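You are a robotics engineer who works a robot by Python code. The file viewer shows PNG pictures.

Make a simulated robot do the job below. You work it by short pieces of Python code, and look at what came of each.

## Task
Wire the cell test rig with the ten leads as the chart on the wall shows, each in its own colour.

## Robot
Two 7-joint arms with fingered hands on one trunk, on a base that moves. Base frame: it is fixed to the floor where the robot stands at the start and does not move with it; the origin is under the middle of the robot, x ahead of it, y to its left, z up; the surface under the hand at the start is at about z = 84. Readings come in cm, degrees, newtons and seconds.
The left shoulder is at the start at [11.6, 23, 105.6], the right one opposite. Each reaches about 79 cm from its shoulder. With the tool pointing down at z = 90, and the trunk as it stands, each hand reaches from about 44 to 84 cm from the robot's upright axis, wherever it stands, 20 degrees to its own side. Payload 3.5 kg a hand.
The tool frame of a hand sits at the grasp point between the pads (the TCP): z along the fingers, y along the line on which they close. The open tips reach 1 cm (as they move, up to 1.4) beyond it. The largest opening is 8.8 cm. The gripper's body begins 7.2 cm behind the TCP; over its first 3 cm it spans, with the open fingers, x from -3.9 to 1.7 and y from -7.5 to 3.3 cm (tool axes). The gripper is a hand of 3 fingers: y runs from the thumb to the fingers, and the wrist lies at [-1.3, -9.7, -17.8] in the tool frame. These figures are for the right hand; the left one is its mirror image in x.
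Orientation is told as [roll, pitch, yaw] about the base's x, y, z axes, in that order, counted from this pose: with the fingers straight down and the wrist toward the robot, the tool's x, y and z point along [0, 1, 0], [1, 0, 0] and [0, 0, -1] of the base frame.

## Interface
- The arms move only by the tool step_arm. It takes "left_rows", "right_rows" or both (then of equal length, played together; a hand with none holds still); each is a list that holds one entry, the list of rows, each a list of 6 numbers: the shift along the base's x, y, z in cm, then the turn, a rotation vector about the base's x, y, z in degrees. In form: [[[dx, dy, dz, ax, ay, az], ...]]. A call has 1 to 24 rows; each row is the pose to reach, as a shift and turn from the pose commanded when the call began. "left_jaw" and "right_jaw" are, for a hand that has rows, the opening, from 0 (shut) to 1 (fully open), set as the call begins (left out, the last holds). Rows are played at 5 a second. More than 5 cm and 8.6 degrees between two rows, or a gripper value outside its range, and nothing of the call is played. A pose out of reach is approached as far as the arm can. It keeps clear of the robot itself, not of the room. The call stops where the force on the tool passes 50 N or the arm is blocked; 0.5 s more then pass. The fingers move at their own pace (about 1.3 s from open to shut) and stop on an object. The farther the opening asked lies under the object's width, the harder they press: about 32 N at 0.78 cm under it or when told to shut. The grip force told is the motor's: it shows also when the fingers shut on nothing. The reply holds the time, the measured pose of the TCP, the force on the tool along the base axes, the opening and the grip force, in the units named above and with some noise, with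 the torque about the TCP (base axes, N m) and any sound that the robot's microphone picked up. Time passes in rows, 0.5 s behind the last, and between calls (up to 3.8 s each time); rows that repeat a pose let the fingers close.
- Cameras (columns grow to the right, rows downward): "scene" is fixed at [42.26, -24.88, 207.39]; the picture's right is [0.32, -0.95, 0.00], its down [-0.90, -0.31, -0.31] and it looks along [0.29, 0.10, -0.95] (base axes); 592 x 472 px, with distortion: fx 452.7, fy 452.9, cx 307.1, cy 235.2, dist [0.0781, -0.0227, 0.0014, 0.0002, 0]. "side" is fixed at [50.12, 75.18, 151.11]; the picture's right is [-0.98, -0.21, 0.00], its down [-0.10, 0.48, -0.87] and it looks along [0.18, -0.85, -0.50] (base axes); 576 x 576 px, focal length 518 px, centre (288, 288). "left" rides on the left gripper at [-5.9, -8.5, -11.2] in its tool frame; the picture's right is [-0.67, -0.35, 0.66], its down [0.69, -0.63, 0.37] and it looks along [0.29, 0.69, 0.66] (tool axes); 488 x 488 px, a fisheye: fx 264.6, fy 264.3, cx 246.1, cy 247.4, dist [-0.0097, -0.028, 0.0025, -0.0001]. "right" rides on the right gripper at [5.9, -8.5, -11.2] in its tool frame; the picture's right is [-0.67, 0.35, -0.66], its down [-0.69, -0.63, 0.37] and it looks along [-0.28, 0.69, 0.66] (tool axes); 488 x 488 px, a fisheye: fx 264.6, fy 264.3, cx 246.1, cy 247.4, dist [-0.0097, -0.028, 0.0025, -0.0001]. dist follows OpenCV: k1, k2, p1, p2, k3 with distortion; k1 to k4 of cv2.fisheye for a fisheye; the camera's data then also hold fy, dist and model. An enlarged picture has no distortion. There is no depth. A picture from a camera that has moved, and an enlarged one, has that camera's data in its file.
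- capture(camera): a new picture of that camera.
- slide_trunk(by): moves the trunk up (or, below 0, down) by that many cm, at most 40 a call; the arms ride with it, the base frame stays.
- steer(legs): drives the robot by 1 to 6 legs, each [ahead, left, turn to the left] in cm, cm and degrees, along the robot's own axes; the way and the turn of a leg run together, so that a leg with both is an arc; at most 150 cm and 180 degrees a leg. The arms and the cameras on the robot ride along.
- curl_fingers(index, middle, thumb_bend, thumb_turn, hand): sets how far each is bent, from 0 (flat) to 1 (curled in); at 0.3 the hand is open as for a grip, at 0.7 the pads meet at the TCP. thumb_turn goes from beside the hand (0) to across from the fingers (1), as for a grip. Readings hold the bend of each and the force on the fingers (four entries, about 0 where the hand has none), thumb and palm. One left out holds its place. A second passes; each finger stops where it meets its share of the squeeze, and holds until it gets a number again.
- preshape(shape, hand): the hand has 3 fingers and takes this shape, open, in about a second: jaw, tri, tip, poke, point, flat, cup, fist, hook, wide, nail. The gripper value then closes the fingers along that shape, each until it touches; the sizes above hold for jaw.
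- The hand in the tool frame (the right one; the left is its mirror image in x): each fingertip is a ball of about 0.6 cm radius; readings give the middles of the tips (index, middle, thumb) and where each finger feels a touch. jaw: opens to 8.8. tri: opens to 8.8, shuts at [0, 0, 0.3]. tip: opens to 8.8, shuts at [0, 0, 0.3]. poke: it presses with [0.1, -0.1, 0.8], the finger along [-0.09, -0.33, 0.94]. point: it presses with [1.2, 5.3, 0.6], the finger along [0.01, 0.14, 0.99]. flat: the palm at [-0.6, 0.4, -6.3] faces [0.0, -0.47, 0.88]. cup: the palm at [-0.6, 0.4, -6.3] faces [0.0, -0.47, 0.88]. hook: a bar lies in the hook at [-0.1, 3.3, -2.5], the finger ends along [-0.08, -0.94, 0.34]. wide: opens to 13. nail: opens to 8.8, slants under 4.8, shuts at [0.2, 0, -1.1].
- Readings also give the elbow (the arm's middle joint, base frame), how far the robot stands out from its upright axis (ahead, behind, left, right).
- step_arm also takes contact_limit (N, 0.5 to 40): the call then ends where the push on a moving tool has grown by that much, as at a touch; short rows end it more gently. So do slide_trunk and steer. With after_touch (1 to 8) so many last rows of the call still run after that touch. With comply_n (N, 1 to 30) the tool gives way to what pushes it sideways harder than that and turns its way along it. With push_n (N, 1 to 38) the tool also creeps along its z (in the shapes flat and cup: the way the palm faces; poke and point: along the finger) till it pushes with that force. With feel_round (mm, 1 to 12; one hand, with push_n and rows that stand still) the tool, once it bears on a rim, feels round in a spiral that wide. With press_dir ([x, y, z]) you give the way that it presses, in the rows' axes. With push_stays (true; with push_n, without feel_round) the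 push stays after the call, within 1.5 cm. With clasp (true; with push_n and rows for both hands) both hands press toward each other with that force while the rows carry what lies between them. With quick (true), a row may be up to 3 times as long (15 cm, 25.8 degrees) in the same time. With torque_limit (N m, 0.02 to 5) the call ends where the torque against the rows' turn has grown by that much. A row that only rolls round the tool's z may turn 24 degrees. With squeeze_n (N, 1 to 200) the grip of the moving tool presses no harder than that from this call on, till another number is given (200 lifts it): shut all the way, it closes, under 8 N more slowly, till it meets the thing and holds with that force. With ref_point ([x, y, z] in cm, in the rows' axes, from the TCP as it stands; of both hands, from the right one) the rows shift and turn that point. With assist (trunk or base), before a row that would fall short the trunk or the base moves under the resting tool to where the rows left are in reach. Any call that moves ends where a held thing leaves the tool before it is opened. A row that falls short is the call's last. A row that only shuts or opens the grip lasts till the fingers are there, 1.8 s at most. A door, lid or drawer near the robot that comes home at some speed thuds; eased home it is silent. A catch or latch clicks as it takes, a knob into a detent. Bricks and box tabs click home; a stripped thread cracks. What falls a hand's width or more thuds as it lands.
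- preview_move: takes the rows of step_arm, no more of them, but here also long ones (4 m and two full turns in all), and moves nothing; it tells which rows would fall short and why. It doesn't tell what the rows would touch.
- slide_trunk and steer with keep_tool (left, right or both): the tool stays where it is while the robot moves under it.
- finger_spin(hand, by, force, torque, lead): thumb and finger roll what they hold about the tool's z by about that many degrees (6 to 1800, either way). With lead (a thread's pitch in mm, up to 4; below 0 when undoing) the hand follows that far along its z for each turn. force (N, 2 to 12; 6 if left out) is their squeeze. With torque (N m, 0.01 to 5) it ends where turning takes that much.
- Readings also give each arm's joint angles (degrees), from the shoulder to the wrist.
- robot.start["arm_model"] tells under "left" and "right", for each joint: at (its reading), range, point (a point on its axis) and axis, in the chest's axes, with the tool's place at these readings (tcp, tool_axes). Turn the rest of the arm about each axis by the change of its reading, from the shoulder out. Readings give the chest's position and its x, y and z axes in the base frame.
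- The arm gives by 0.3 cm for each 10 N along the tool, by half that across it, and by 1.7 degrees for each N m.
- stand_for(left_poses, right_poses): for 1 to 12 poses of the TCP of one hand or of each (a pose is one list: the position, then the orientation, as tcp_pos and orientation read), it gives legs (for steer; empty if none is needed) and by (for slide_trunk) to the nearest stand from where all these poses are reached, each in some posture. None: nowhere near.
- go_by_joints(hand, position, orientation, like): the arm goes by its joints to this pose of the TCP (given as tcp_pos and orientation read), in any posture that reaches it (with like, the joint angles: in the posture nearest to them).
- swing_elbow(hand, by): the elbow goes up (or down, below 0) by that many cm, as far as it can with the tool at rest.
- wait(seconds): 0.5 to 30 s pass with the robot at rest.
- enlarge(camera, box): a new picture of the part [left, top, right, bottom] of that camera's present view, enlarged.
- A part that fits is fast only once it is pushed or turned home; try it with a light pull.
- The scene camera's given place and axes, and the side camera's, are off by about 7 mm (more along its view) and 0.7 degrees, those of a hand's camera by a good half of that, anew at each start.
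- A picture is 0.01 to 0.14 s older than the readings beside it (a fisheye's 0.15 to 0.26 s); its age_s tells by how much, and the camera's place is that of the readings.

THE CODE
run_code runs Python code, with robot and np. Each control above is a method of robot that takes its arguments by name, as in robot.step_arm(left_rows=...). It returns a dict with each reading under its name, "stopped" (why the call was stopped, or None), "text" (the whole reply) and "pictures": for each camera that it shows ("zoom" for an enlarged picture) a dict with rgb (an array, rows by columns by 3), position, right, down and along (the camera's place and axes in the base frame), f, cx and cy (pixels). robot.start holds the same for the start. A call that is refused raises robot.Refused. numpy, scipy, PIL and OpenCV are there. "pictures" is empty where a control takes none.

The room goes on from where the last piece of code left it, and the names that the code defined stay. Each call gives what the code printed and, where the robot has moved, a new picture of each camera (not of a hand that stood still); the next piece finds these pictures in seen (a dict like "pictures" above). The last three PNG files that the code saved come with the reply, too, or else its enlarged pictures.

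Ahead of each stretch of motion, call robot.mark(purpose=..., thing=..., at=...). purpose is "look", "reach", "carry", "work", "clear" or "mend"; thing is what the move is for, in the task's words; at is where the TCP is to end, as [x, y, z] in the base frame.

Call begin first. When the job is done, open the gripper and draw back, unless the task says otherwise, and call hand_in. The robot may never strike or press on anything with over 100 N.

Request:
begin()

```text
The code runs in /workdir/runs/start0.
clock: 0.0
left_tcp_pos: [51.09, 15.15, 118.15]
left_orientation: [0.0, 0.1, 0.0]
left_wrist_force: [0.1, -1.0, 0.9]
left_moment: [0.01, -0.04, -0.01]
left_gripper_width: 8.77
left_gripper_force: 0.0
left_shape: jaw
left_bend: [0.3, 0.3, 0.3, 0.97]
left_finger forces: [0.1, 0.0, 0.0, 0.1, 0.0, 0.0]
left_fingertips: [[-0.46, 4.86, 0.22], [0.88, 4.97, 0.34], [-0.02, -4.96, 0.09]]
left_joint angles: [136.7, 69.1, -68.1, 97.7, 136.7, -122.6, 102.3]
left_elbow: [30.5, 39.47, 122.69]
right_tcp_pos: [49.54, -24.56, 119.81]
right_orientation: [-0.1, 0.1, -0.1]
right_wrist_force: [0.2, 0.9, -0.3]
right_moment: [0.01, 0.02, -0.02]
right_gripper_width: 8.76
right_gripper_force: 0.0
right_shape: jaw
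right_bend: [0.3, 0.3, 0.3, 0.97]
right_finger forces: [0.1, 0.0, 0.0, 0.0, 0.0, 0.0]
right_fingertips: [[0.47, 4.92, 0.22], [-0.9, 4.96, 0.3], [-0.01, -4.99, 0.2]]
right_joint angles: [133.2, 82.1, -62.7, 98.6, 141.6, -127.3, 93.6]
right_elbow: [26.64, -44.71, 120.64]
trunk travel left (down, up): [-12.5, 33.0]
robot x, y, heading: [0.04, -0.01, 0.1]
stands out: [57.6, 23.7, 46.1, 51.6]
chest position: [5.9, -0.04, 103.95]
chest axes: [[0.9584, 0.0001, -0.2853], [0.0, 1.0, 0.0003], [0.2853, -0.0003, 0.9584]]
at 0 s; pictures: scene, right, left, side
```

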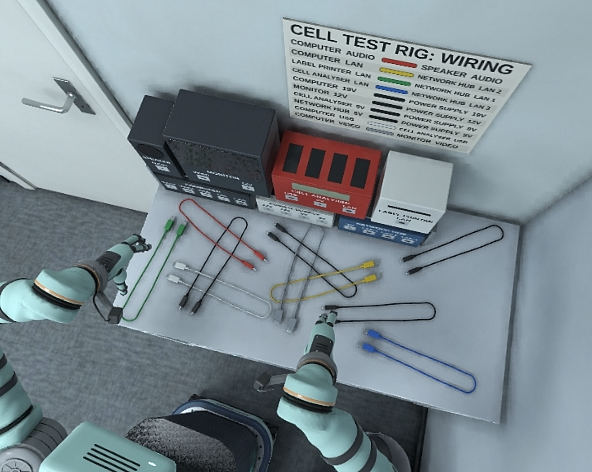

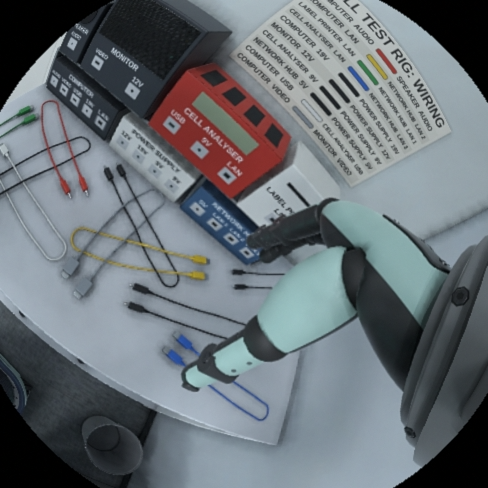

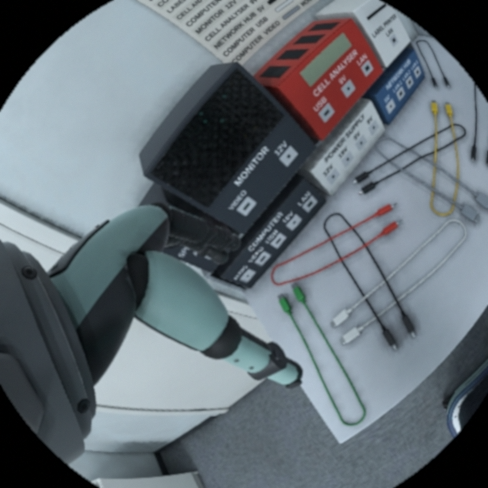

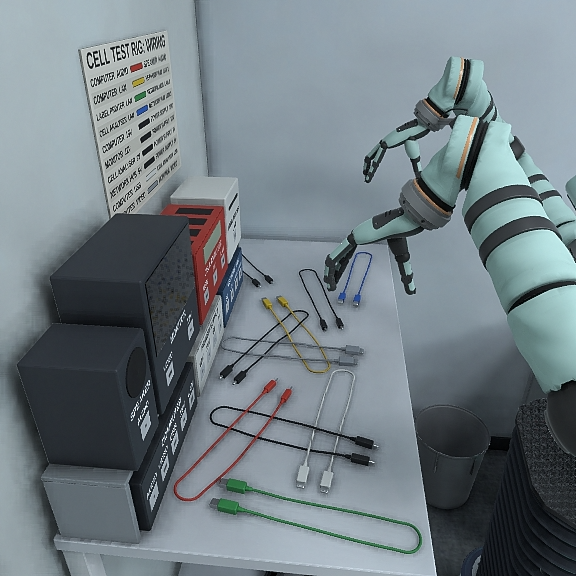

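```python
import cv2, json
from PIL import Image
def save(p,name,scale=1):
    im=p['rgb'] if isinstance(p,dict) else p
    if scale!=1: im=cv2.resize(im,None,fx=scale,fy=scale,interpolation=cv2.INTER_CUBIC)
    Image.fromarray(im).save(name)
print(robot.start.keys())
print(robot.start['pictures']['scene'].keys())
print(robot.start['arm_model'])
r=robot.enlarge(camera='scene',box=[275,10,535,170])
print(r.keys()); z=r['pictures']['zoom']; print({k:v for k,v in z.items() if k!='rgb'}, z['rgb'].shape)
r=robot.enlarge(camera='scene',box=[130,130,290,230])
r=robot.enlarge(camera='scene',box=[260,160,440,260])
```

```text
dict_keys(['stopped', 'text', 'clock', 'left_tcp_pos', 'left_orientation', 'left_wrist_force', 'left_moment', 'left_gripper_width', 'left_gripper_force', 'left_shape', 'left_bend', 'left_finger forces', 'left_fingertips', 'left_joint angles', 'left_elbow', 'right_tcp_pos', 'right_orientation', 'right_wrist_force', 'right_moment', 'right_gripper_width', 'right_gripper_force', 'right_shape', 'right_bend', 'right_finger forces', 'right_fingertips', 'right_joint angles', 'right_elbow', 'trunk travel left (down, up)', 'robot x, y, heading', 'stands out', 'chest position', 'chest axes', 'pictures', 'arm_model'])
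dict_keys(['position', 'right', 'down', 'along', 'f', 'cx', 'cy', 'fy', 'dist', 'model', 'age_s', 'rgb'])
{'left': {'at': [136.67, 69.13, -68.09, 97.65, 136.69, -122.58, 102.29], 'range': [[-66.0, 170.0], [-23.0, 147.0], [-147.0, 147.0], [2.0, 144.0], [-164.0, 164.0], [-164.0, 164.0], [-172.0, 172.0]], 'point': [[3.56, 17.33, 0.03], [4.91, 23.06, 3.32], [8.71, 28.66, 9.3], [18.23, 39.47, 24.96], [21.07, 33.13, 31.57], [24.36, 16.52, 41.11], [28.8, 16.52, 37.86]], 'axis': [[0.0011, -0.9554, -0.2952], [-0.73, -0.2025, 0.6527], [-0.4205, -0.6198, -0.6626], [0.8784, -0.0951, -0.4685], [-0.1694, 0.8546, -0.491], [-0.9037, 0.1841, -0.3867], [-0.8065, 0.0002, 0.5913]], 'slides': [False, False, False, False, False, False, False], 'tcp': [38.77, 15.24, 26.88], 'tool_axes': [[-0.0001, 1.0, -0.0004], [0.9576, 0.0002, 0.2882], [0.2882, -0.0004, -0.9576]]}, 'right': {'at': [133.24, 82.06, -62.71, 98.6, 141.59, -127.27, 93.63], 'range': [[-66.0, 170.0], [-23.0, 147.0], [-147.0, 147.0], [2.0, 144.0], [-164.0, 164.0], [-164.0, 164.0], [-172.0, 172.0]], 'point': [[3.56, -17.27, 0.04], [4.99, -23.01, 3.25], [7.77, -30.05, 8.19], [15.02, -44.67, 21.84], [18.02, -39.93, 29.62], [22.31, -25.71, 42.16], [26.74, -25.71, 38.91]], 'axis': [[-0.0013, -0.9552, 0.2958], [0.6878, -0.2156, -0.6931], [0.307, -0.7789, 0.5469], [-0.9128, -0.0785, 0.4007], [0.2202, 0.7318, 0.645], [0.9145, 0.055, 0.4008], [0.8062, 0.0003, -0.5917]], 'slides': [False, False, False, False, False, False, False], 'tcp': [36.7, -24.43, 27.92], 'tool_axes': [[-0.0002, 1.0, 0.0001], [0.9577, 0.0002, 0.2878], [0.2878, 0.0002, -0.9577]]}}
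dict_keys(['stopped', 'text', '2.32 times; it has an f, cx and cy of its own', 'pictures'])
{'position': array([ 42.26, -24.88, 207.39]), 'right': array([ 0.3225, -0.9466,  0.    ]), 'down': array([-0.8998, -0.3065, -0.3106]), 'along': array([ 0.294 ,  0.1002, -0.9505]), 'f': 1048.1, 'cx': 74.1, 'cy': 557.4, 'age_s': 0.107} (476, 592, 3)
at 0 s; pictures: 002_zoom.png, 003_zoom.png, 004_zoom.png
```

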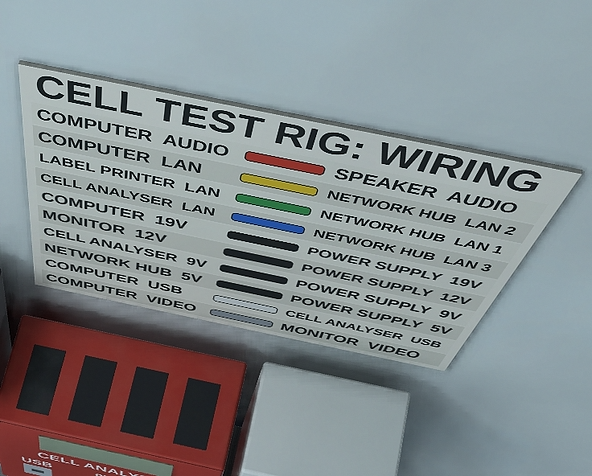

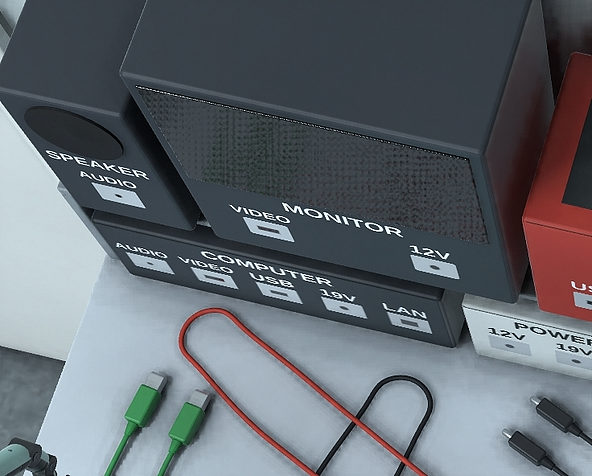

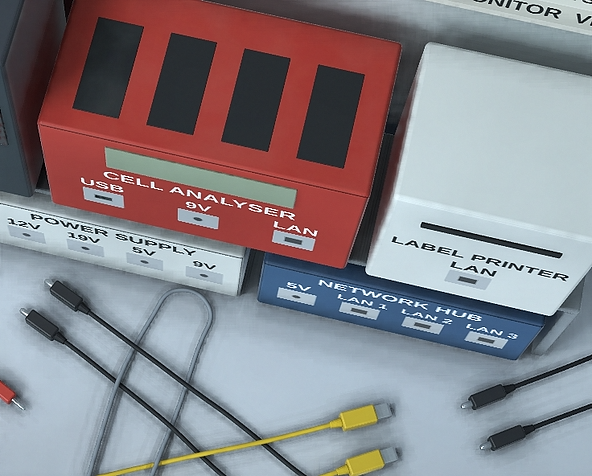

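```python
S0=robot.start['pictures']
r=robot.enlarge(camera='scene',box=[110,190,290,335]); ZA=r['pictures']['zoom']
r=robot.enlarge(camera='scene',box=[240,210,400,340]); ZB=r['pictures']['zoom']
r=robot.enlarge(camera='scene',box=[315,215,530,410]); ZC=r['pictures']['zoom']
```

```text
at 0 s; pictures: 005_zoom.png, 006_zoom.png, 007_zoom.png
```

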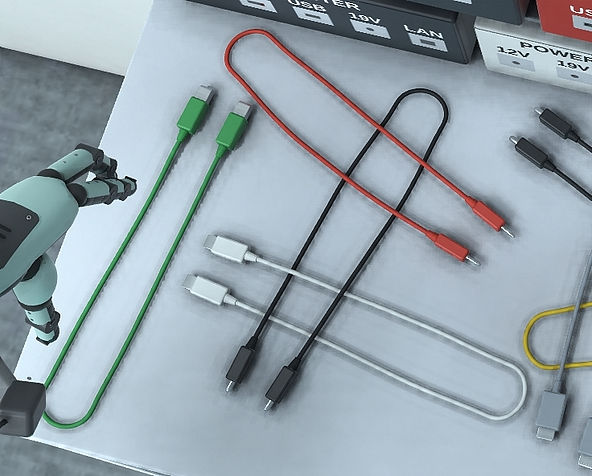

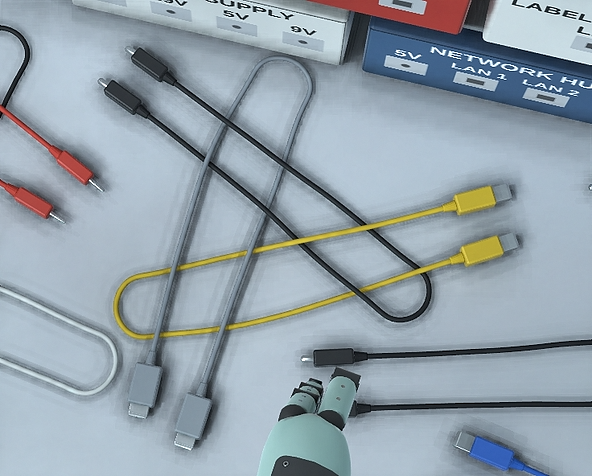

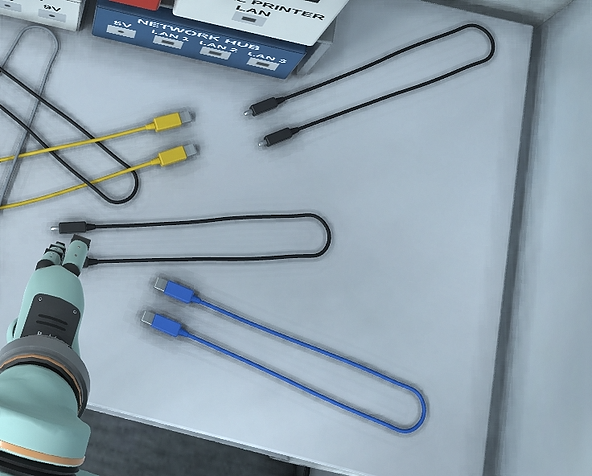

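```python
r=robot.enlarge(camera='side',box=[120,370,320,570]); ZD=r['pictures']['zoom']
r=robot.enlarge(camera='side',box=[260,330,420,500]); ZE=r['pictures']['zoom']
r=robot.enlarge(camera='side',box=[190,230,390,410]); ZF=r['pictures']['zoom']
```

```text
at 0 s; pictures: 008_zoom.png, 009_zoom.png, 010_zoom.png
```

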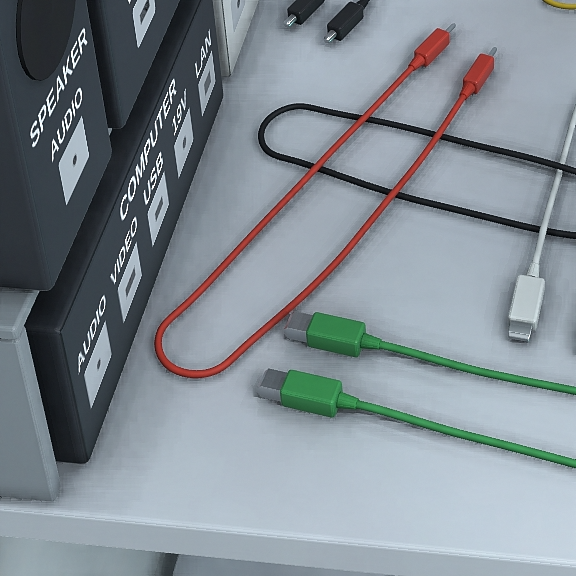

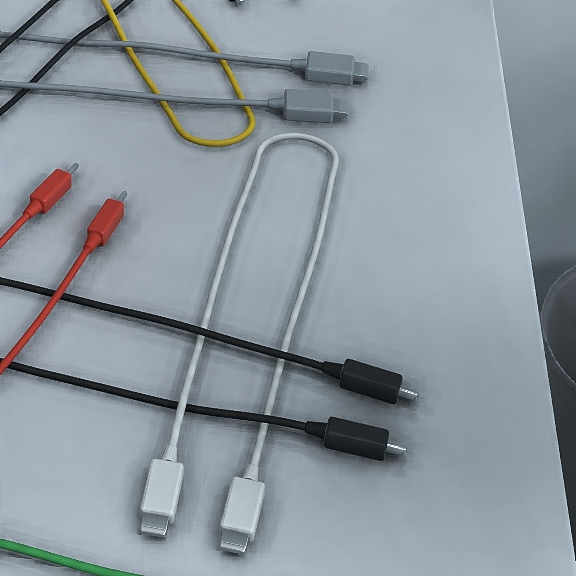

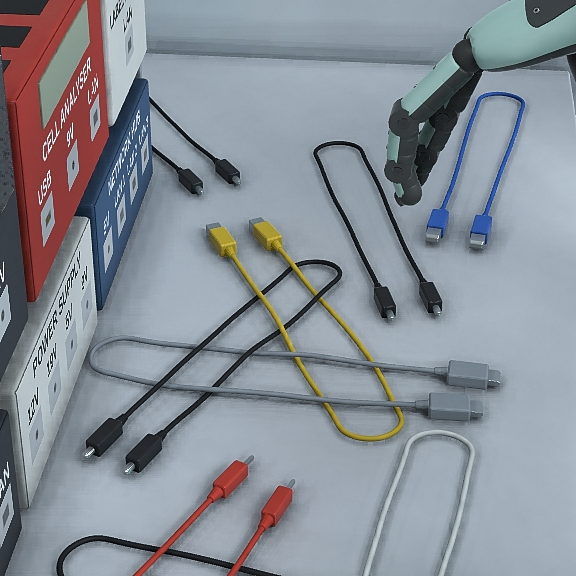

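```python
from scipy.spatial.transform import Rotation as Rot
from scipy.optimize import least_squares
np.set_printoptions(precision=2,suppress=True,linewidth=160)
def camR(p): return np.array([p['right'],p['down'],p['along']],float)
def proj(p,X):
    X=np.atleast_2d(np.array(X,float)); c=(X-np.array(p['position']))@camR(p).T
    fx=p['f']; fy=p.get('fy',fx); m=p.get('model'); d=p.get('dist')
    if m is not None and 'fish' in str(m):
        r=np.hypot(c[:,0],c[:,1]); th=np.arctan2(r,c[:,2])
        td=th*(1+d[0]*th**2+d[1]*th**4+d[2]*th**6+d[3]*th**8)
        s=td/np.maximum(r,1e-9); x=c[:,0]*s; y=c[:,1]*s
    else:
        x=c[:,0]/c[:,2]; y=c[:,1]/c[:,2]
        if d is not None and m is not None:
            r2=x*x+y*y; k=1+d[0]*r2+d[1]*r2**2+d[4]*r2**3
            x,y=x*k+2*d[2]*x*y+d[3]*(r2+2*x*x), y*k+d[2]*(r2+2*y*y)+2*d[3]*x*y
    return np.stack([fx*x+p['cx'],fy*y+p['cy']],1)
def ray(p,uv):
    uv=np.atleast_2d(np.array(uv,float)); fx=p['f']; fy=p.get('fy',fx); m=p.get('model'); d=p.get('dist')
    x=(uv[:,0]-p['cx'])/fx; y=(uv[:,1]-p['cy'])/fy
    if m is not None and 'fish' in str(m):
        td=np.hypot(x,y); th=td.copy()
        for _ in range(20): th=td/(1+d[0]*th**2+d[1]*th**4+d[2]*th**6+d[3]*th**8)
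        s=np.sin(th)/np.maximum(td,1e-9); c=np.stack([x*s,y*s,np.cos(th)],1)
    else:
        if d is not None and m is not None:
            u=cv2.undistortPoints(np.stack([x,y],1)[:,None,:],np.eye(3),np.array(d,float))[:,0]; x,y=u[:,0],u[:,1]
        c=np.stack([x,y,np.ones_like(x)],1)
    v=c@np.linalg.inv(camR(p)).T
    return v/np.linalg.norm(v,axis=1,keepdims=True)
def onplane(p,uv,ax,val):
    v=ray(p,uv); o=np.array(p['position'],float); t=(val-o[ax])/v[:,ax]; return o+v*t[:,None]
def tri(obs):
    A=np.zeros((3,3)); b=np.zeros(3)
    for p,uv in obs:
        v=ray(p,uv)[0]; M=np.eye(3)-np.outer(v,v); A+=M; b+=M@np.array(p['position'])
    X=np.linalg.solve(A,b)
    res=[np.linalg.norm(np.cross(X-np.array(p['position']),ray(p,uv)[0])) for p,uv in obs]
    return X,np.array(res)
for k in S0: print(k,{a:b for a,b in S0[k].items() if a!='rgb'})
print(tri([(ZA,(205,92)),(ZD,(262,383))]))
print(tri([(ZA,(514,236)),(ZD,(454,24))]))
print(tri([(ZC,(155,284)),(ZF,(434,240))]))
def zoom(cam,box): return robot.enlarge(camera=cam,box=[int(round(b)) for b in box])['pictures']['zoom']
Z1=zoom('scene',[140,150,230,215]); Z2=zoom('scene',[200,165,290,230]); Z3=zoom('scene',[275,180,365,245])
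```

```text
scene {'position': array([ 42.26, -24.88, 207.39]), 'right': array([ 0.32, -0.95,  0.  ]), 'down': array([-0.9 , -0.31, -0.31]), 'along': array([ 0.29,  0.1 , -0.95]), 'f': 452.7, 'cx': 307.1, 'cy': 235.2, 'fy': 452.9, 'dist': array([ 0.08, -0.02,  0.  ,  0.  ,  0.  ]), 'model': 'radial', 'age_s': 0.107}
right {'position': array([ 41.05, -18.65, 131.01]), 'right': array([ 0.35, -0.67,  0.65]), 'down': array([-0.63, -0.68, -0.37]), 'along': array([ 0.69, -0.28, -0.66]), 'f': 264.6, 'cx': 246.1, 'cy': 247.4, 'fy': 264.3, 'dist': array([-0.01, -0.03,  0.  , -0.  ]), 'model': 'fisheye', 'age_s': 0.237}
left {'position': array([ 42.75,   9.28, 129.45]), 'right': array([-0.35, -0.67, -0.66]), 'down': array([-0.63,  0.69, -0.36]), 'along': array([ 0.69,  0.29, -0.66]), 'f': 264.6, 'cx': 246.1, 'cy': 247.4, 'fy': 264.3, 'dist': array([-0.01, -0.03,  0.  , -0.  ]), 'model': 'fisheye', 'age_s': 0.218}
side {'position': array([ 50.12,  75.18, 151.11]), 'right': array([-0.98, -0.21,  0.  ]), 'down': array([-0.1 ,  0.48, -0.87]), 'along': array([ 0.18, -0.85, -0.5 ]), 'f': 517.8, 'cx': 288.0, 'cy': 288.0, 'age_s': 0.091}
(array([72.65, 26.5 , 83.75]), array([0.33, 0.33]))
(array([69.14, -3.88, 83.99]), array([0.28, 0.28]))
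(array([ 59.92, -34.83,  84.21]), array([0.02, 0.02]))
at 0 s; pictures: 011_zoom.png, 012_zoom.png, 013_zoom.png
```

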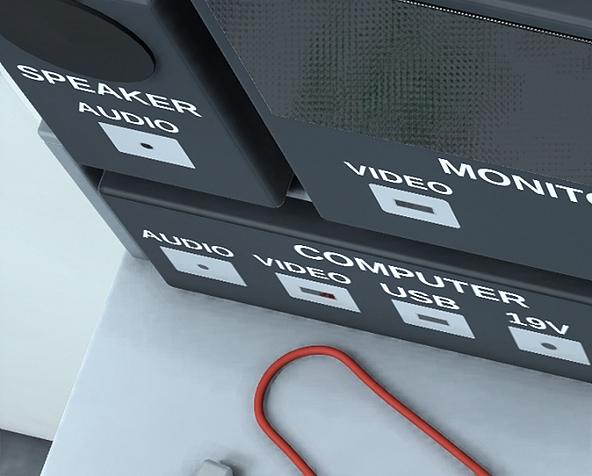

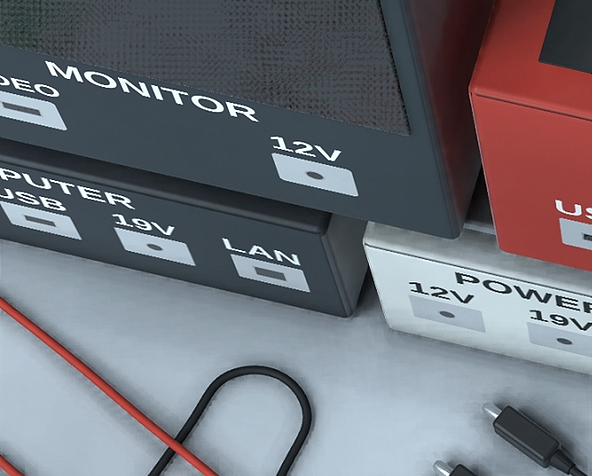

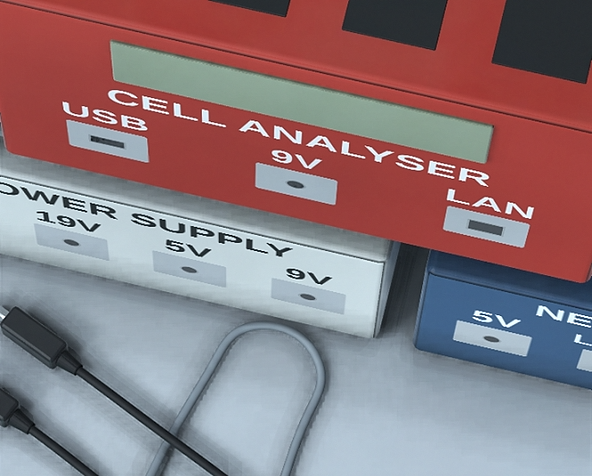

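```python
Z4=zoom('scene',[340,195,430,260])
L1=zoom('left',[160,185,330,300]); 
L2=zoom('left',[270,60,430,200]); 
```

```text
at 0 s; pictures: 014_zoom.png, 015_zoom.png, 016_zoom.png
```

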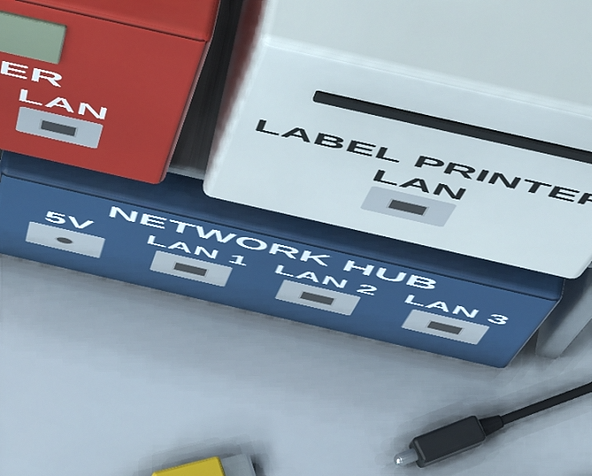

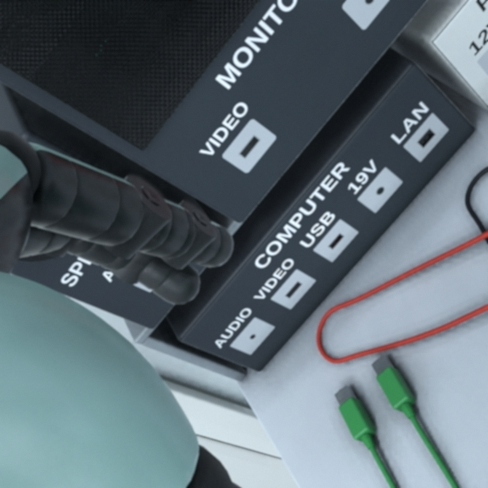

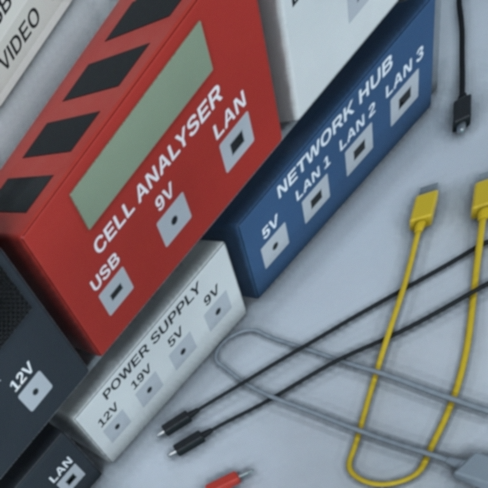

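```python
R1=zoom('right',[40,25,160,140]); 
R2=zoom('right',[105,100,245,205]); 
R3=zoom('right',[180,170,300,270]); 
```

```text
at 0 s; pictures: 017_zoom.png, 018_zoom.png, 019_zoom.png
```

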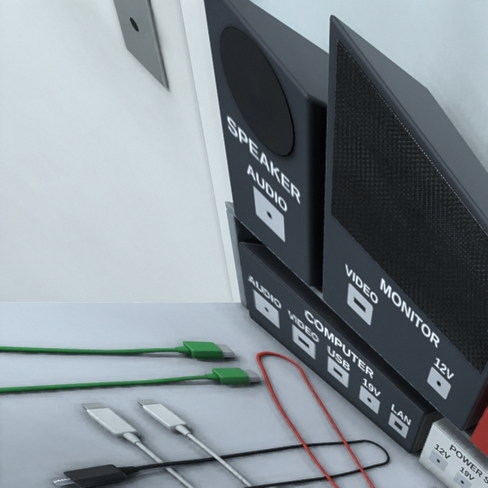

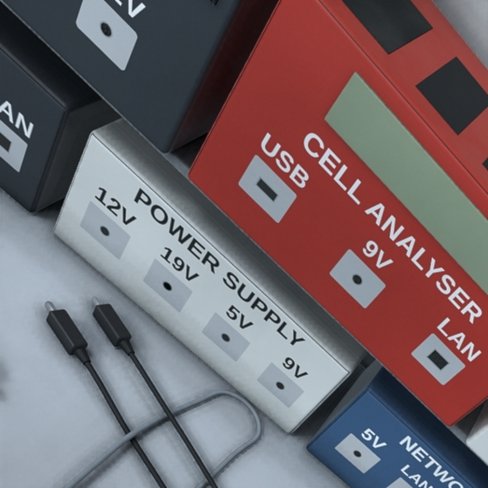

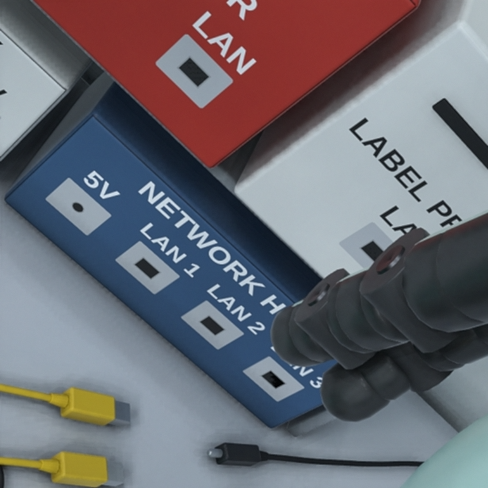

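```python
D1=zoom('side',[120,400,230,510]); 
D2=zoom('side',[150,310,260,420]); 
D3=zoom('side',[180,210,280,330]); 
```

```text
at 0 s; pictures: 020_zoom.png, 021_zoom.png, 022_zoom.png
```

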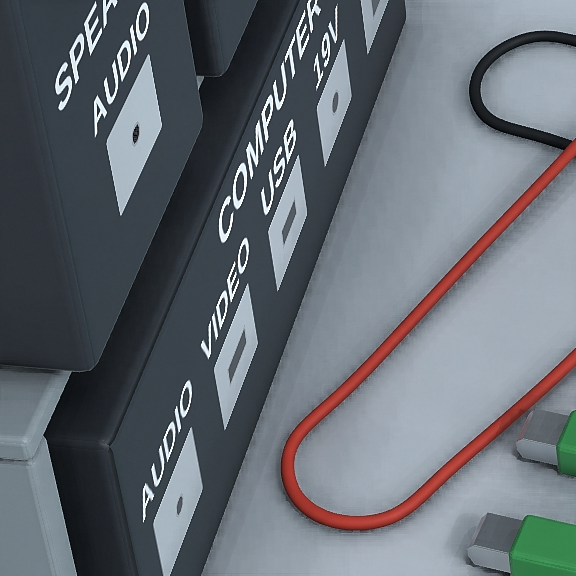

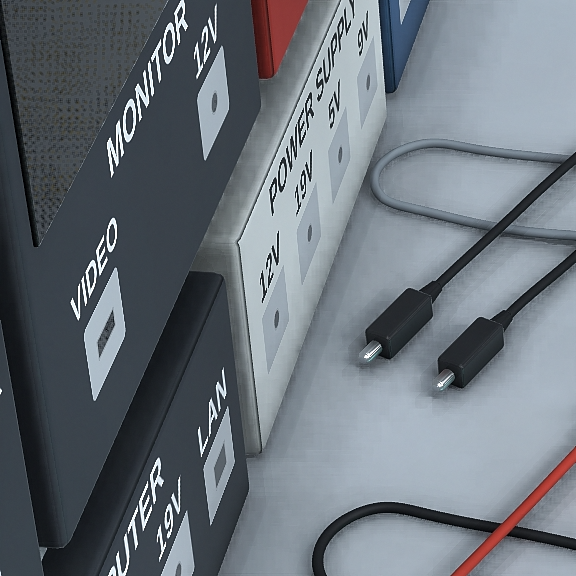

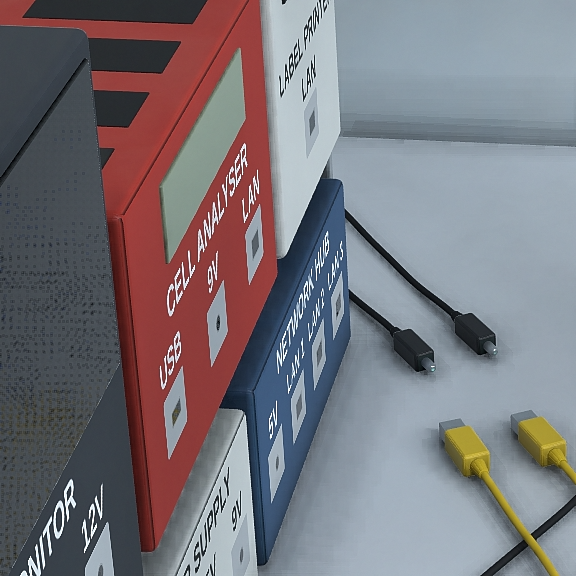

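```python
OB={'scene':[(Z1,dict(SPK=(147,146),M_VID=(415,207),C_AUD=(203,267),C_VID=(318,293),C_USB=(433,319),C_19=(549,347))),
(Z2,dict(M_12=(315,176),C_19=(154,247),C_LAN=(269,273),P_12=(446,314),P_19=(565,342),C_USB=(40,220))),
(Z3,dict(A_USB=(107,142),A_9=(296,184),A_LAN=(485,228),P_19=(71,242),P_5=(189,270),P_9=(308,297),H_5=(492,339))),
(Z4,dict(A_LAN=(58,128),H_5=(64,240),H_1=(190,269),H_2=(317,298),H_3=(445,328),LP=(407,207)))],
'left':[(L1,dict(M_VID=(249,146),C_AUD=(252,336),C_VID=(293,289),C_USB=(336,241),C_19=(380,190),C_LAN=(426,139))),
(L2,dict(M_12=(35,391),A_USB=(116,291),A_9=(174,219),A_LAN=(237,144),P_12=(117,426),P_19=(150,389),P_5=(183,351),P_9=(218,311),H_5=(275,246),H_1=(316,199),H_2=(359,150),H_3=(404,99)))],
'right':[(R1,dict(SPK=(269,214),M_VID=(360,305),M_12=(439,382),C_AUD=(267,309),C_VID=(303,342),C_USB=(338,372),C_19=(369,399),C_LAN=(399,425))),
(R2,dict(M_12=(106,30),P_12=(105,231),P_19=(167,285),P_5=(226,338),P_9=(280,386),A_USB=(267,189),A_9=(357,279),A_LAN=(438,360),H_5=(357,454))),
(R3,dict(A_LAN=(194,71),H_5=(78,207),H_1=(147,267),H_2=(212,325),H_3=(273,379)))],
'side':[(D1,dict(SPK=(136,133),C_AUD=(179,505),C_VID=(237,357),C_USB=(289,223),C_19=(335,103))),
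(D2,dict(M_VID=(105,335),M_12=(213,102),P_12=(276,319),P_19=(310,233),P_5=(340,155),P_9=(368,81),C_LAN=(219,466))),
(D3,dict(A_USB=(176,415),A_9=(218,323),A_LAN=(255,244),LP=(312,122),H_5=(277,462),H_1=(298,408),H_2=(319,359),H_3=(337,313)))]}
SN=['SPK','M_VID','M_12','A_USB','A_9','A_LAN','LP','C_AUD','C_VID','C_USB','C_19','C_LAN','P_12','P_19','P_5','P_9','H_5','H_1','H_2','H_3']
X0={}
for n in SN:
    o=[(p,d[n]) for c in OB for p,d in OB[c] if n in d]
    X0[n],res=tri(o); print(n,X0[n],res)
print({k:v for k,v in L1.items() if k!='rgb'})
H1=zoom('side',[315,160,455,300]); H2=zoom('side',[350,50,500,200]); H3=zoom('scene',[250,295,370,420])
```

```text
SPK [ 79.84  28.39 100.14] [0.93 0.82 0.18]
M_VID [ 81.    17.56 100.05] [0.87 0.32 0.65 0.18]
M_12 [ 82.11   5.63 100.05] [0.85 0.26 0.46 0.53 0.18]
A_USB [83.44 -6.03 99.89] [0.52 0.28 0.6  0.16]
A_9 [ 84.21 -13.62  99.9 ] [0.43 0.29 0.63 0.2 ]
A_LAN [ 85.02 -21.21  99.65] [0.28 0.29 0.31 0.49 0.48 0.39]
LP [ 86.32 -34.97 100.03] [0.09 0.09]
C_AUD [79.68 30.02 87.65] [1.14 0.34 0.79 0.22]
C_VID [80.21 24.85 87.56] [1.11 0.32 0.9  0.2 ]
C_USB [81.01 19.54 87.36] [0.76 0.77 0.46 1.04 0.39]
C_19 [81.51 14.34 87.37] [0.71 0.69 0.39 1.04 0.33]
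C_LAN [81.87  9.27 87.42] [0.83 0.3  0.68 0.24]
P_12 [82.66  1.31 87.37] [0.72 0.29 0.8  0.24]
P_19 [83.35 -4.07 87.22] [0.48 0.48 0.25 0.96 0.32]
P_5 [83.74 -9.2  87.24] [0.57 0.3  0.78 0.27]
P_9 [ 84.26 -14.45  87.24] [0.52 0.31 0.81 0.32]
H_5 [ 85.16 -22.55  86.95] [0.41 0.38 0.4  0.73 0.68 0.53]
H_1 [ 85.69 -27.95  87.1 ] [0.33 0.32 0.74 0.29]
H_2 [ 86.28 -33.46  86.94] [0.25 0.39 0.69 0.22]
H_3 [ 86.9  -38.97  86.76] [0.18 0.43 0.64 0.17]
{'position': array([ 42.75,   9.28, 129.45]), 'right': array([-0.35, -0.67, -0.66]), 'down': array([-0.63,  0.69, -0.36]), 'along': array([ 0.69,  0.29, -0.66]), 'f': 717.4, 'cx': 247.2, 'cy': 258.3, 'age_s': 0.218}
at 0 s; pictures: 023_zoom.png, 024_zoom.png, 025_zoom.png
```

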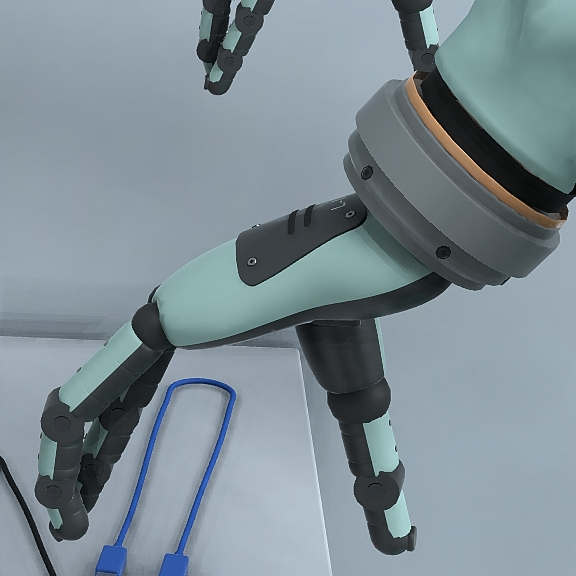

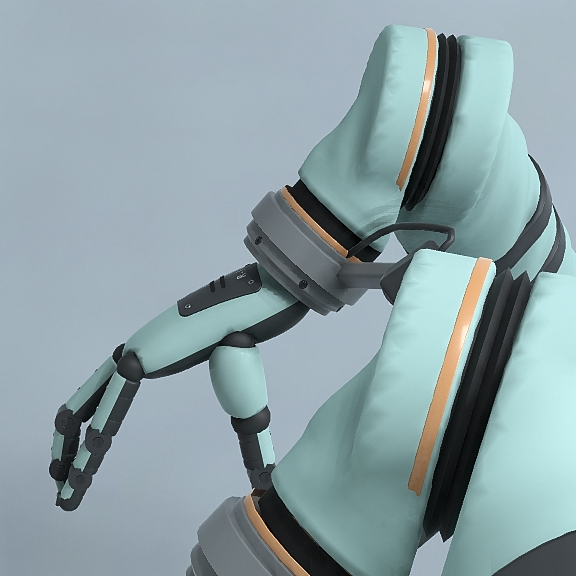

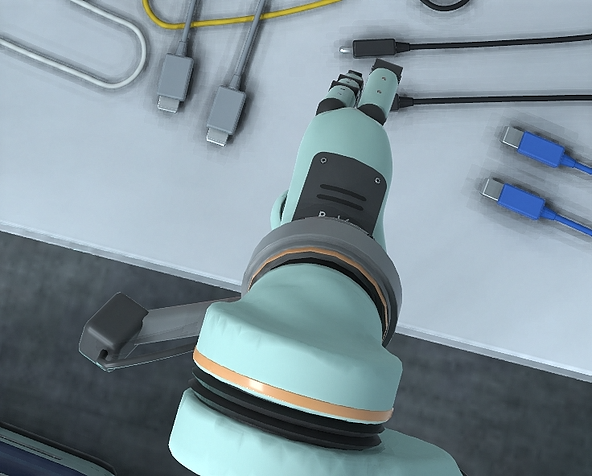

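```python
import time
t0=time.time()
PSI=np.radians(6.0)
def pan_axes(psi=None):
    psi=PSI if psi is None else psi
    return np.array([np.cos(psi),np.sin(psi),0]),np.array([-np.sin(psi),np.cos(psi),0]),np.array([0,0,1.])
def warp(p,c,eu,ev,w,h,ppc):
    nu,nv=int(w*ppc),int(h*ppc)
    U,V=np.meshgrid((np.arange(nu)-(nu-1)/2)/ppc,(np.arange(nv)-(nv-1)/2)/ppc)
    X=np.array(c)[None]+U.reshape(-1,1)*eu+V.reshape(-1,1)*ev
    uv=proj(p,X).astype(np.float32)
    return cv2.remap(p['rgb'],uv[:,0].reshape(nv,nu),uv[:,1].reshape(nv,nu),cv2.INTER_CUBIC)
def zoom_at(cam,X,half=None,base=None):
    p=base if base is not None else robot.capture(camera=cam)['pictures'][cam]
    H,W=p['rgb'].shape[:2]
    u,v=proj(p,X)[0]
    hw=W/12 if half is None else half; hh=hw*H/W
    u=min(max(u,hw),W-hw); v=min(max(v,hh),H-hh)
    return zoom(cam,[u-hw,v-hh,u+hw,v+hh])
def hitplane(p,uv,c,n):
    v=ray(p,uv); o=np.array(p['position'],float); t=((np.array(c)-o)@n)/(v@n); return o+v*t[:,None]
nP,lP,uP=pan_axes()
SZ={}; tiles={}
for c in OB:
    for p,d in OB[c]:
        for n,uv in d.items():
            if (c,n) in SZ: continue
            X=hitplane(p,uv,X0[n],nP)[0]
            z=zoom_at(c,X,base=S0[c]); SZ[(c,n)]=(z,X)
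            tiles[(c,n)]=warp(z,X,-lP,-uP,4.6,3.8,30)
print(time.time()-t0)
rows=[]
for half in (SN[:10],SN[10:]):
    for c in OB:
        rows.append(np.hstack([tiles.get((c,n),np.zeros((114,138,3),np.uint8)) for n in half]))
save(np.vstack(rows),'a.png')
```

```text
76.9051582813263
at 0 s; pictures: a.png
```

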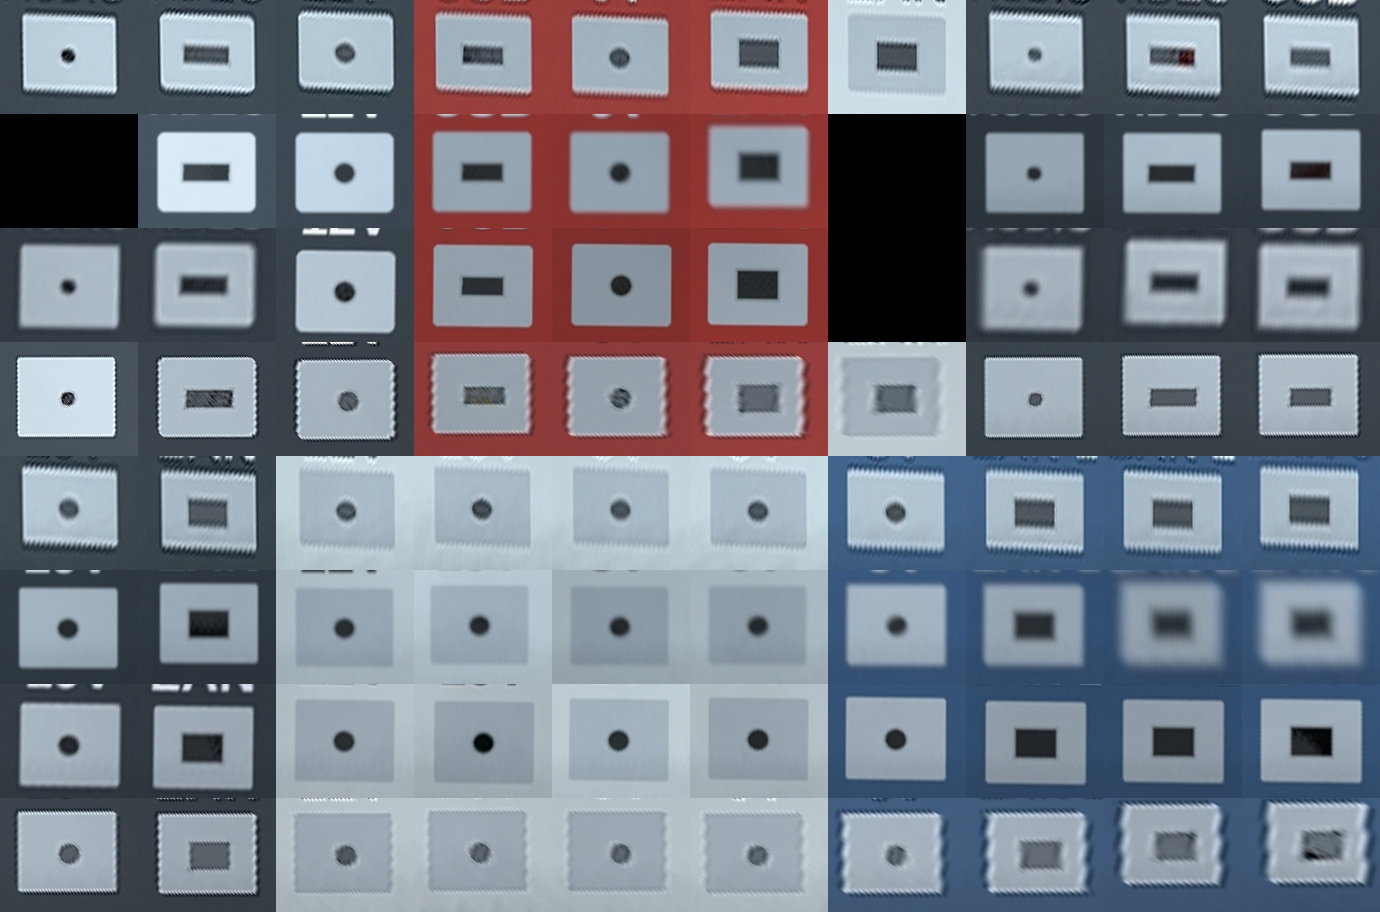

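```python
def hole_centroid(z,X,ppc=30):
    t=warp(z,X,-lP,-uP,2.4,2.0,ppc).astype(float).mean(2)
    t=cv2.GaussianBlur(t,(0,0),1.0)
    bg=np.median(np.r_[t[0],t[-1],t[:,0],t[:,-1]]); 
    h,w=t.shape; lo=np.percentile(t[h//2-8:h//2+8,w//2-8:w//2+8],20)
    m=(t<(bg+lo)/2+0.1*(bg-lo)).astype(np.uint8)
    k,lab,st,cen=cv2.connectedComponentsWithStats(m)
    i=1+np.argmin([np.hypot(cen[j][0]-w/2,cen[j][1]-h/2)+ (100 if st[j,4]<30 else 0) for j in range(1,k)])
    du,dv=(cen[i][0]-(w-1)/2)/ppc,(cen[i][1]-(h-1)/2)/ppc
    return X-lP*du-uP*dv,(du,dv,st[i,2]/ppc,st[i,3]/ppc)
SO={}
for (c,n),(z,X) in SZ.items():
    Xc,info=hole_centroid(z,X); SO[(c,n)]=(z,proj(z,Xc)[0])
    if c in('left','right'): print(c,n,np.array(info),z['position'],z['along']*100)
R0=np.array([[0,1,0],[1,0,0],[0,0,-1.]]).T
def ori2R(o): return Rot.from_euler('xyz',o,degrees=True).as_matrix()@R0
def R2ori(R): return Rot.from_matrix(R@R0.T).as_euler('xyz',degrees=True)
def pose(r,h): return np.array(r[h+'_tcp_pos'],float),ori2R(r[h+'_orientation'])
def tips(r,h):
    p,R=pose(r,h); return p+np.array(r[h+'_fingertips'])@R.T
st=robot.start
TZ={}
ims=[]
for cam,h in [('left','left'),('right','right'),('side','left'),('side','right')]:
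    T=tips(st,h); row=[]
    for i,X in (('f',(T[0]+T[1])/2),('t',T[2])):
        z=zoom_at(cam,X,base=S0[cam],half=48); TZ[(cam,h,i)]=z
        im=z['rgb'].copy()
        for t in T:
            u,v=proj(z,t)[0]; rr=0.6*z['f']/np.linalg.norm(t-z['position'])
            cv2.circle(im,(int(u),int(v)),int(rr),(255,255,0),1); cv2.circle(im,(int(u),int(v)),1,(255,0,0),-1)
        row.append(im)
    ims.append(np.hstack(row))
save(np.vstack(ims[:2]),'a.png'); save(np.vstack(ims[2:]),'b.png')
```

```text
left M_VID [-0.02  0.06  1.6   0.6 ] [ 42.75   9.28 129.45] [ 69.42  28.61 -66.06]
left C_AUD [-0.02  0.09  0.5   0.47] [ 42.75   9.28 129.45] [ 69.42  28.61 -66.06]
left C_VID [-0.05  0.1   1.57  0.6 ] [ 42.75   9.28 129.45] [ 69.42  28.61 -66.06]
left C_USB [-0.01 -0.    1.37  0.6 ] [ 42.75   9.28 129.45] [ 69.42  28.61 -66.06]
left C_19 [-0.03  0.06  0.67  0.67] [ 42.75   9.28 129.45] [ 69.42  28.61 -66.06]
left C_LAN [ 0.06 -0.09  1.33  0.93] [ 42.75   9.28 129.45] [ 69.42  28.61 -66.06]
left M_12 [-0.02  0.07  0.7   0.67] [ 42.75   9.28 129.45] [ 69.42  28.61 -66.06]
left A_USB [-0.02  0.04  1.4   0.6 ] [ 42.75   9.28 129.45] [ 69.42  28.61 -66.06]
left A_9 [-0.03  0.06  0.67  0.67] [ 42.75   9.28 129.45] [ 69.42  28.61 -66.06]
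left A_LAN [ 0.01 -0.13  1.37  0.93] [ 42.75   9.28 129.45] [ 69.42  28.61 -66.06]
left P_12 [-0.02  0.05  0.7   0.7 ] [ 42.75   9.28 129.45] [ 69.42  28.61 -66.06]
left P_19 [-0.12 -0.04  0.7   0.7 ] [ 42.75   9.28 129.45] [ 69.42  28.61 -66.06]
left P_5 [-0.04 -0.    0.7   0.67] [ 42.75   9.28 129.45] [ 69.42  28.61 -66.06]
left P_9 [-0.03 -0.03  0.67  0.67] [ 42.75   9.28 129.45] [ 69.42  28.61 -66.06]
left H_5 [ 0.   -0.04  0.67  0.67] [ 42.75   9.28 129.45] [ 69.42  28.61 -66.06]
left H_1 [-0.02 -0.03  1.37  0.93] [ 42.75   9.28 129.45] [ 69.42  28.61 -66.06]
left H_2 [-0.04 -0.09  1.37  0.97] [ 42.75   9.28 129.45] [ 69.42  28.61 -66.06]
left H_3 [ 0.02 -0.1   1.37  0.97] [ 42.75   9.28 129.45] [ 69.42  28.61 -66.06]
right SPK [-0.02  0.06  0.5   0.47] [ 41.05 -18.65 131.01] [ 69.25 -28.39 -66.33]
right M_VID [-0.1   0.01  1.6   0.63] [ 41.05 -18.65 131.01] [ 69.25 -28.39 -66.33]
right M_12 [-0.01  0.24  0.73  0.7 ] [ 41.05 -18.65 131.01] [ 69.25 -28.39 -66.33]
right C_AUD [-0.13  0.13  0.53  0.53] [ 41.05 -18.65 131.01] [ 69.25 -28.39 -66.33]
right C_VID [ 0.04 -0.07  1.63  0.67] [ 41.05 -18.65 131.01] [ 69.25 -28.39 -66.33]
right C_USB [-0.09  0.08  1.47  0.63] [ 41.05 -18.65 131.01] [ 69.25 -28.39 -66.33]
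right C_19 [-0.    0.15  0.73  0.7 ] [ 41.05 -18.65 131.01] [ 69.25 -28.39 -66.33]
right C_LAN [-0.15  0.25  1.37  1.  ] [ 41.05 -18.65 131.01] [ 69.25 -28.39 -66.33]
right P_12 [-0.03  0.02  0.73  0.7 ] [ 41.05 -18.65 131.01] [ 69.25 -28.39 -66.33]
right P_19 [0.02 0.07 0.7  0.67] [ 41.05 -18.65 131.01] [ 69.25 -28.39 -66.33]
right P_5 [-0.08 -0.01  0.7   0.7 ] [ 41.05 -18.65 131.01] [ 69.25 -28.39 -66.33]
right P_9 [-0.03 -0.04  0.73  0.73] [ 41.05 -18.65 131.01] [ 69.25 -28.39 -66.33]
right A_USB [-0.01  0.05  1.43  0.63] [ 41.05 -18.65 131.01] [ 69.25 -28.39 -66.33]
right A_9 [0.01 0.02 0.73 0.7 ] [ 41.05 -18.65 131.01] [ 69.25 -28.39 -66.33]
right A_LAN [-0.04 -0.01  1.4   1.  ] [ 41.05 -18.65 131.01] [ 69.25 -28.39 -66.33]
right H_5 [-0.04 -0.05  0.73  0.7 ] [ 41.05 -18.65 131.01] [ 69.25 -28.39 -66.33]
right H_1 [0.03 0.08 1.4  1.03] [ 41.05 -18.65 131.01] [ 69.25 -28.39 -66.33]
right H_2 [0.02 0.03 1.43 1.  ] [ 41.05 -18.65 131.01] [ 69.25 -28.39 -66.33]
right H_3 [0.03 0.02 1.4  1.  ] [ 41.05 -18.65 131.01] [ 69.25 -28.39 -66.33]
at 0 s; pictures: a.png, b.png
```

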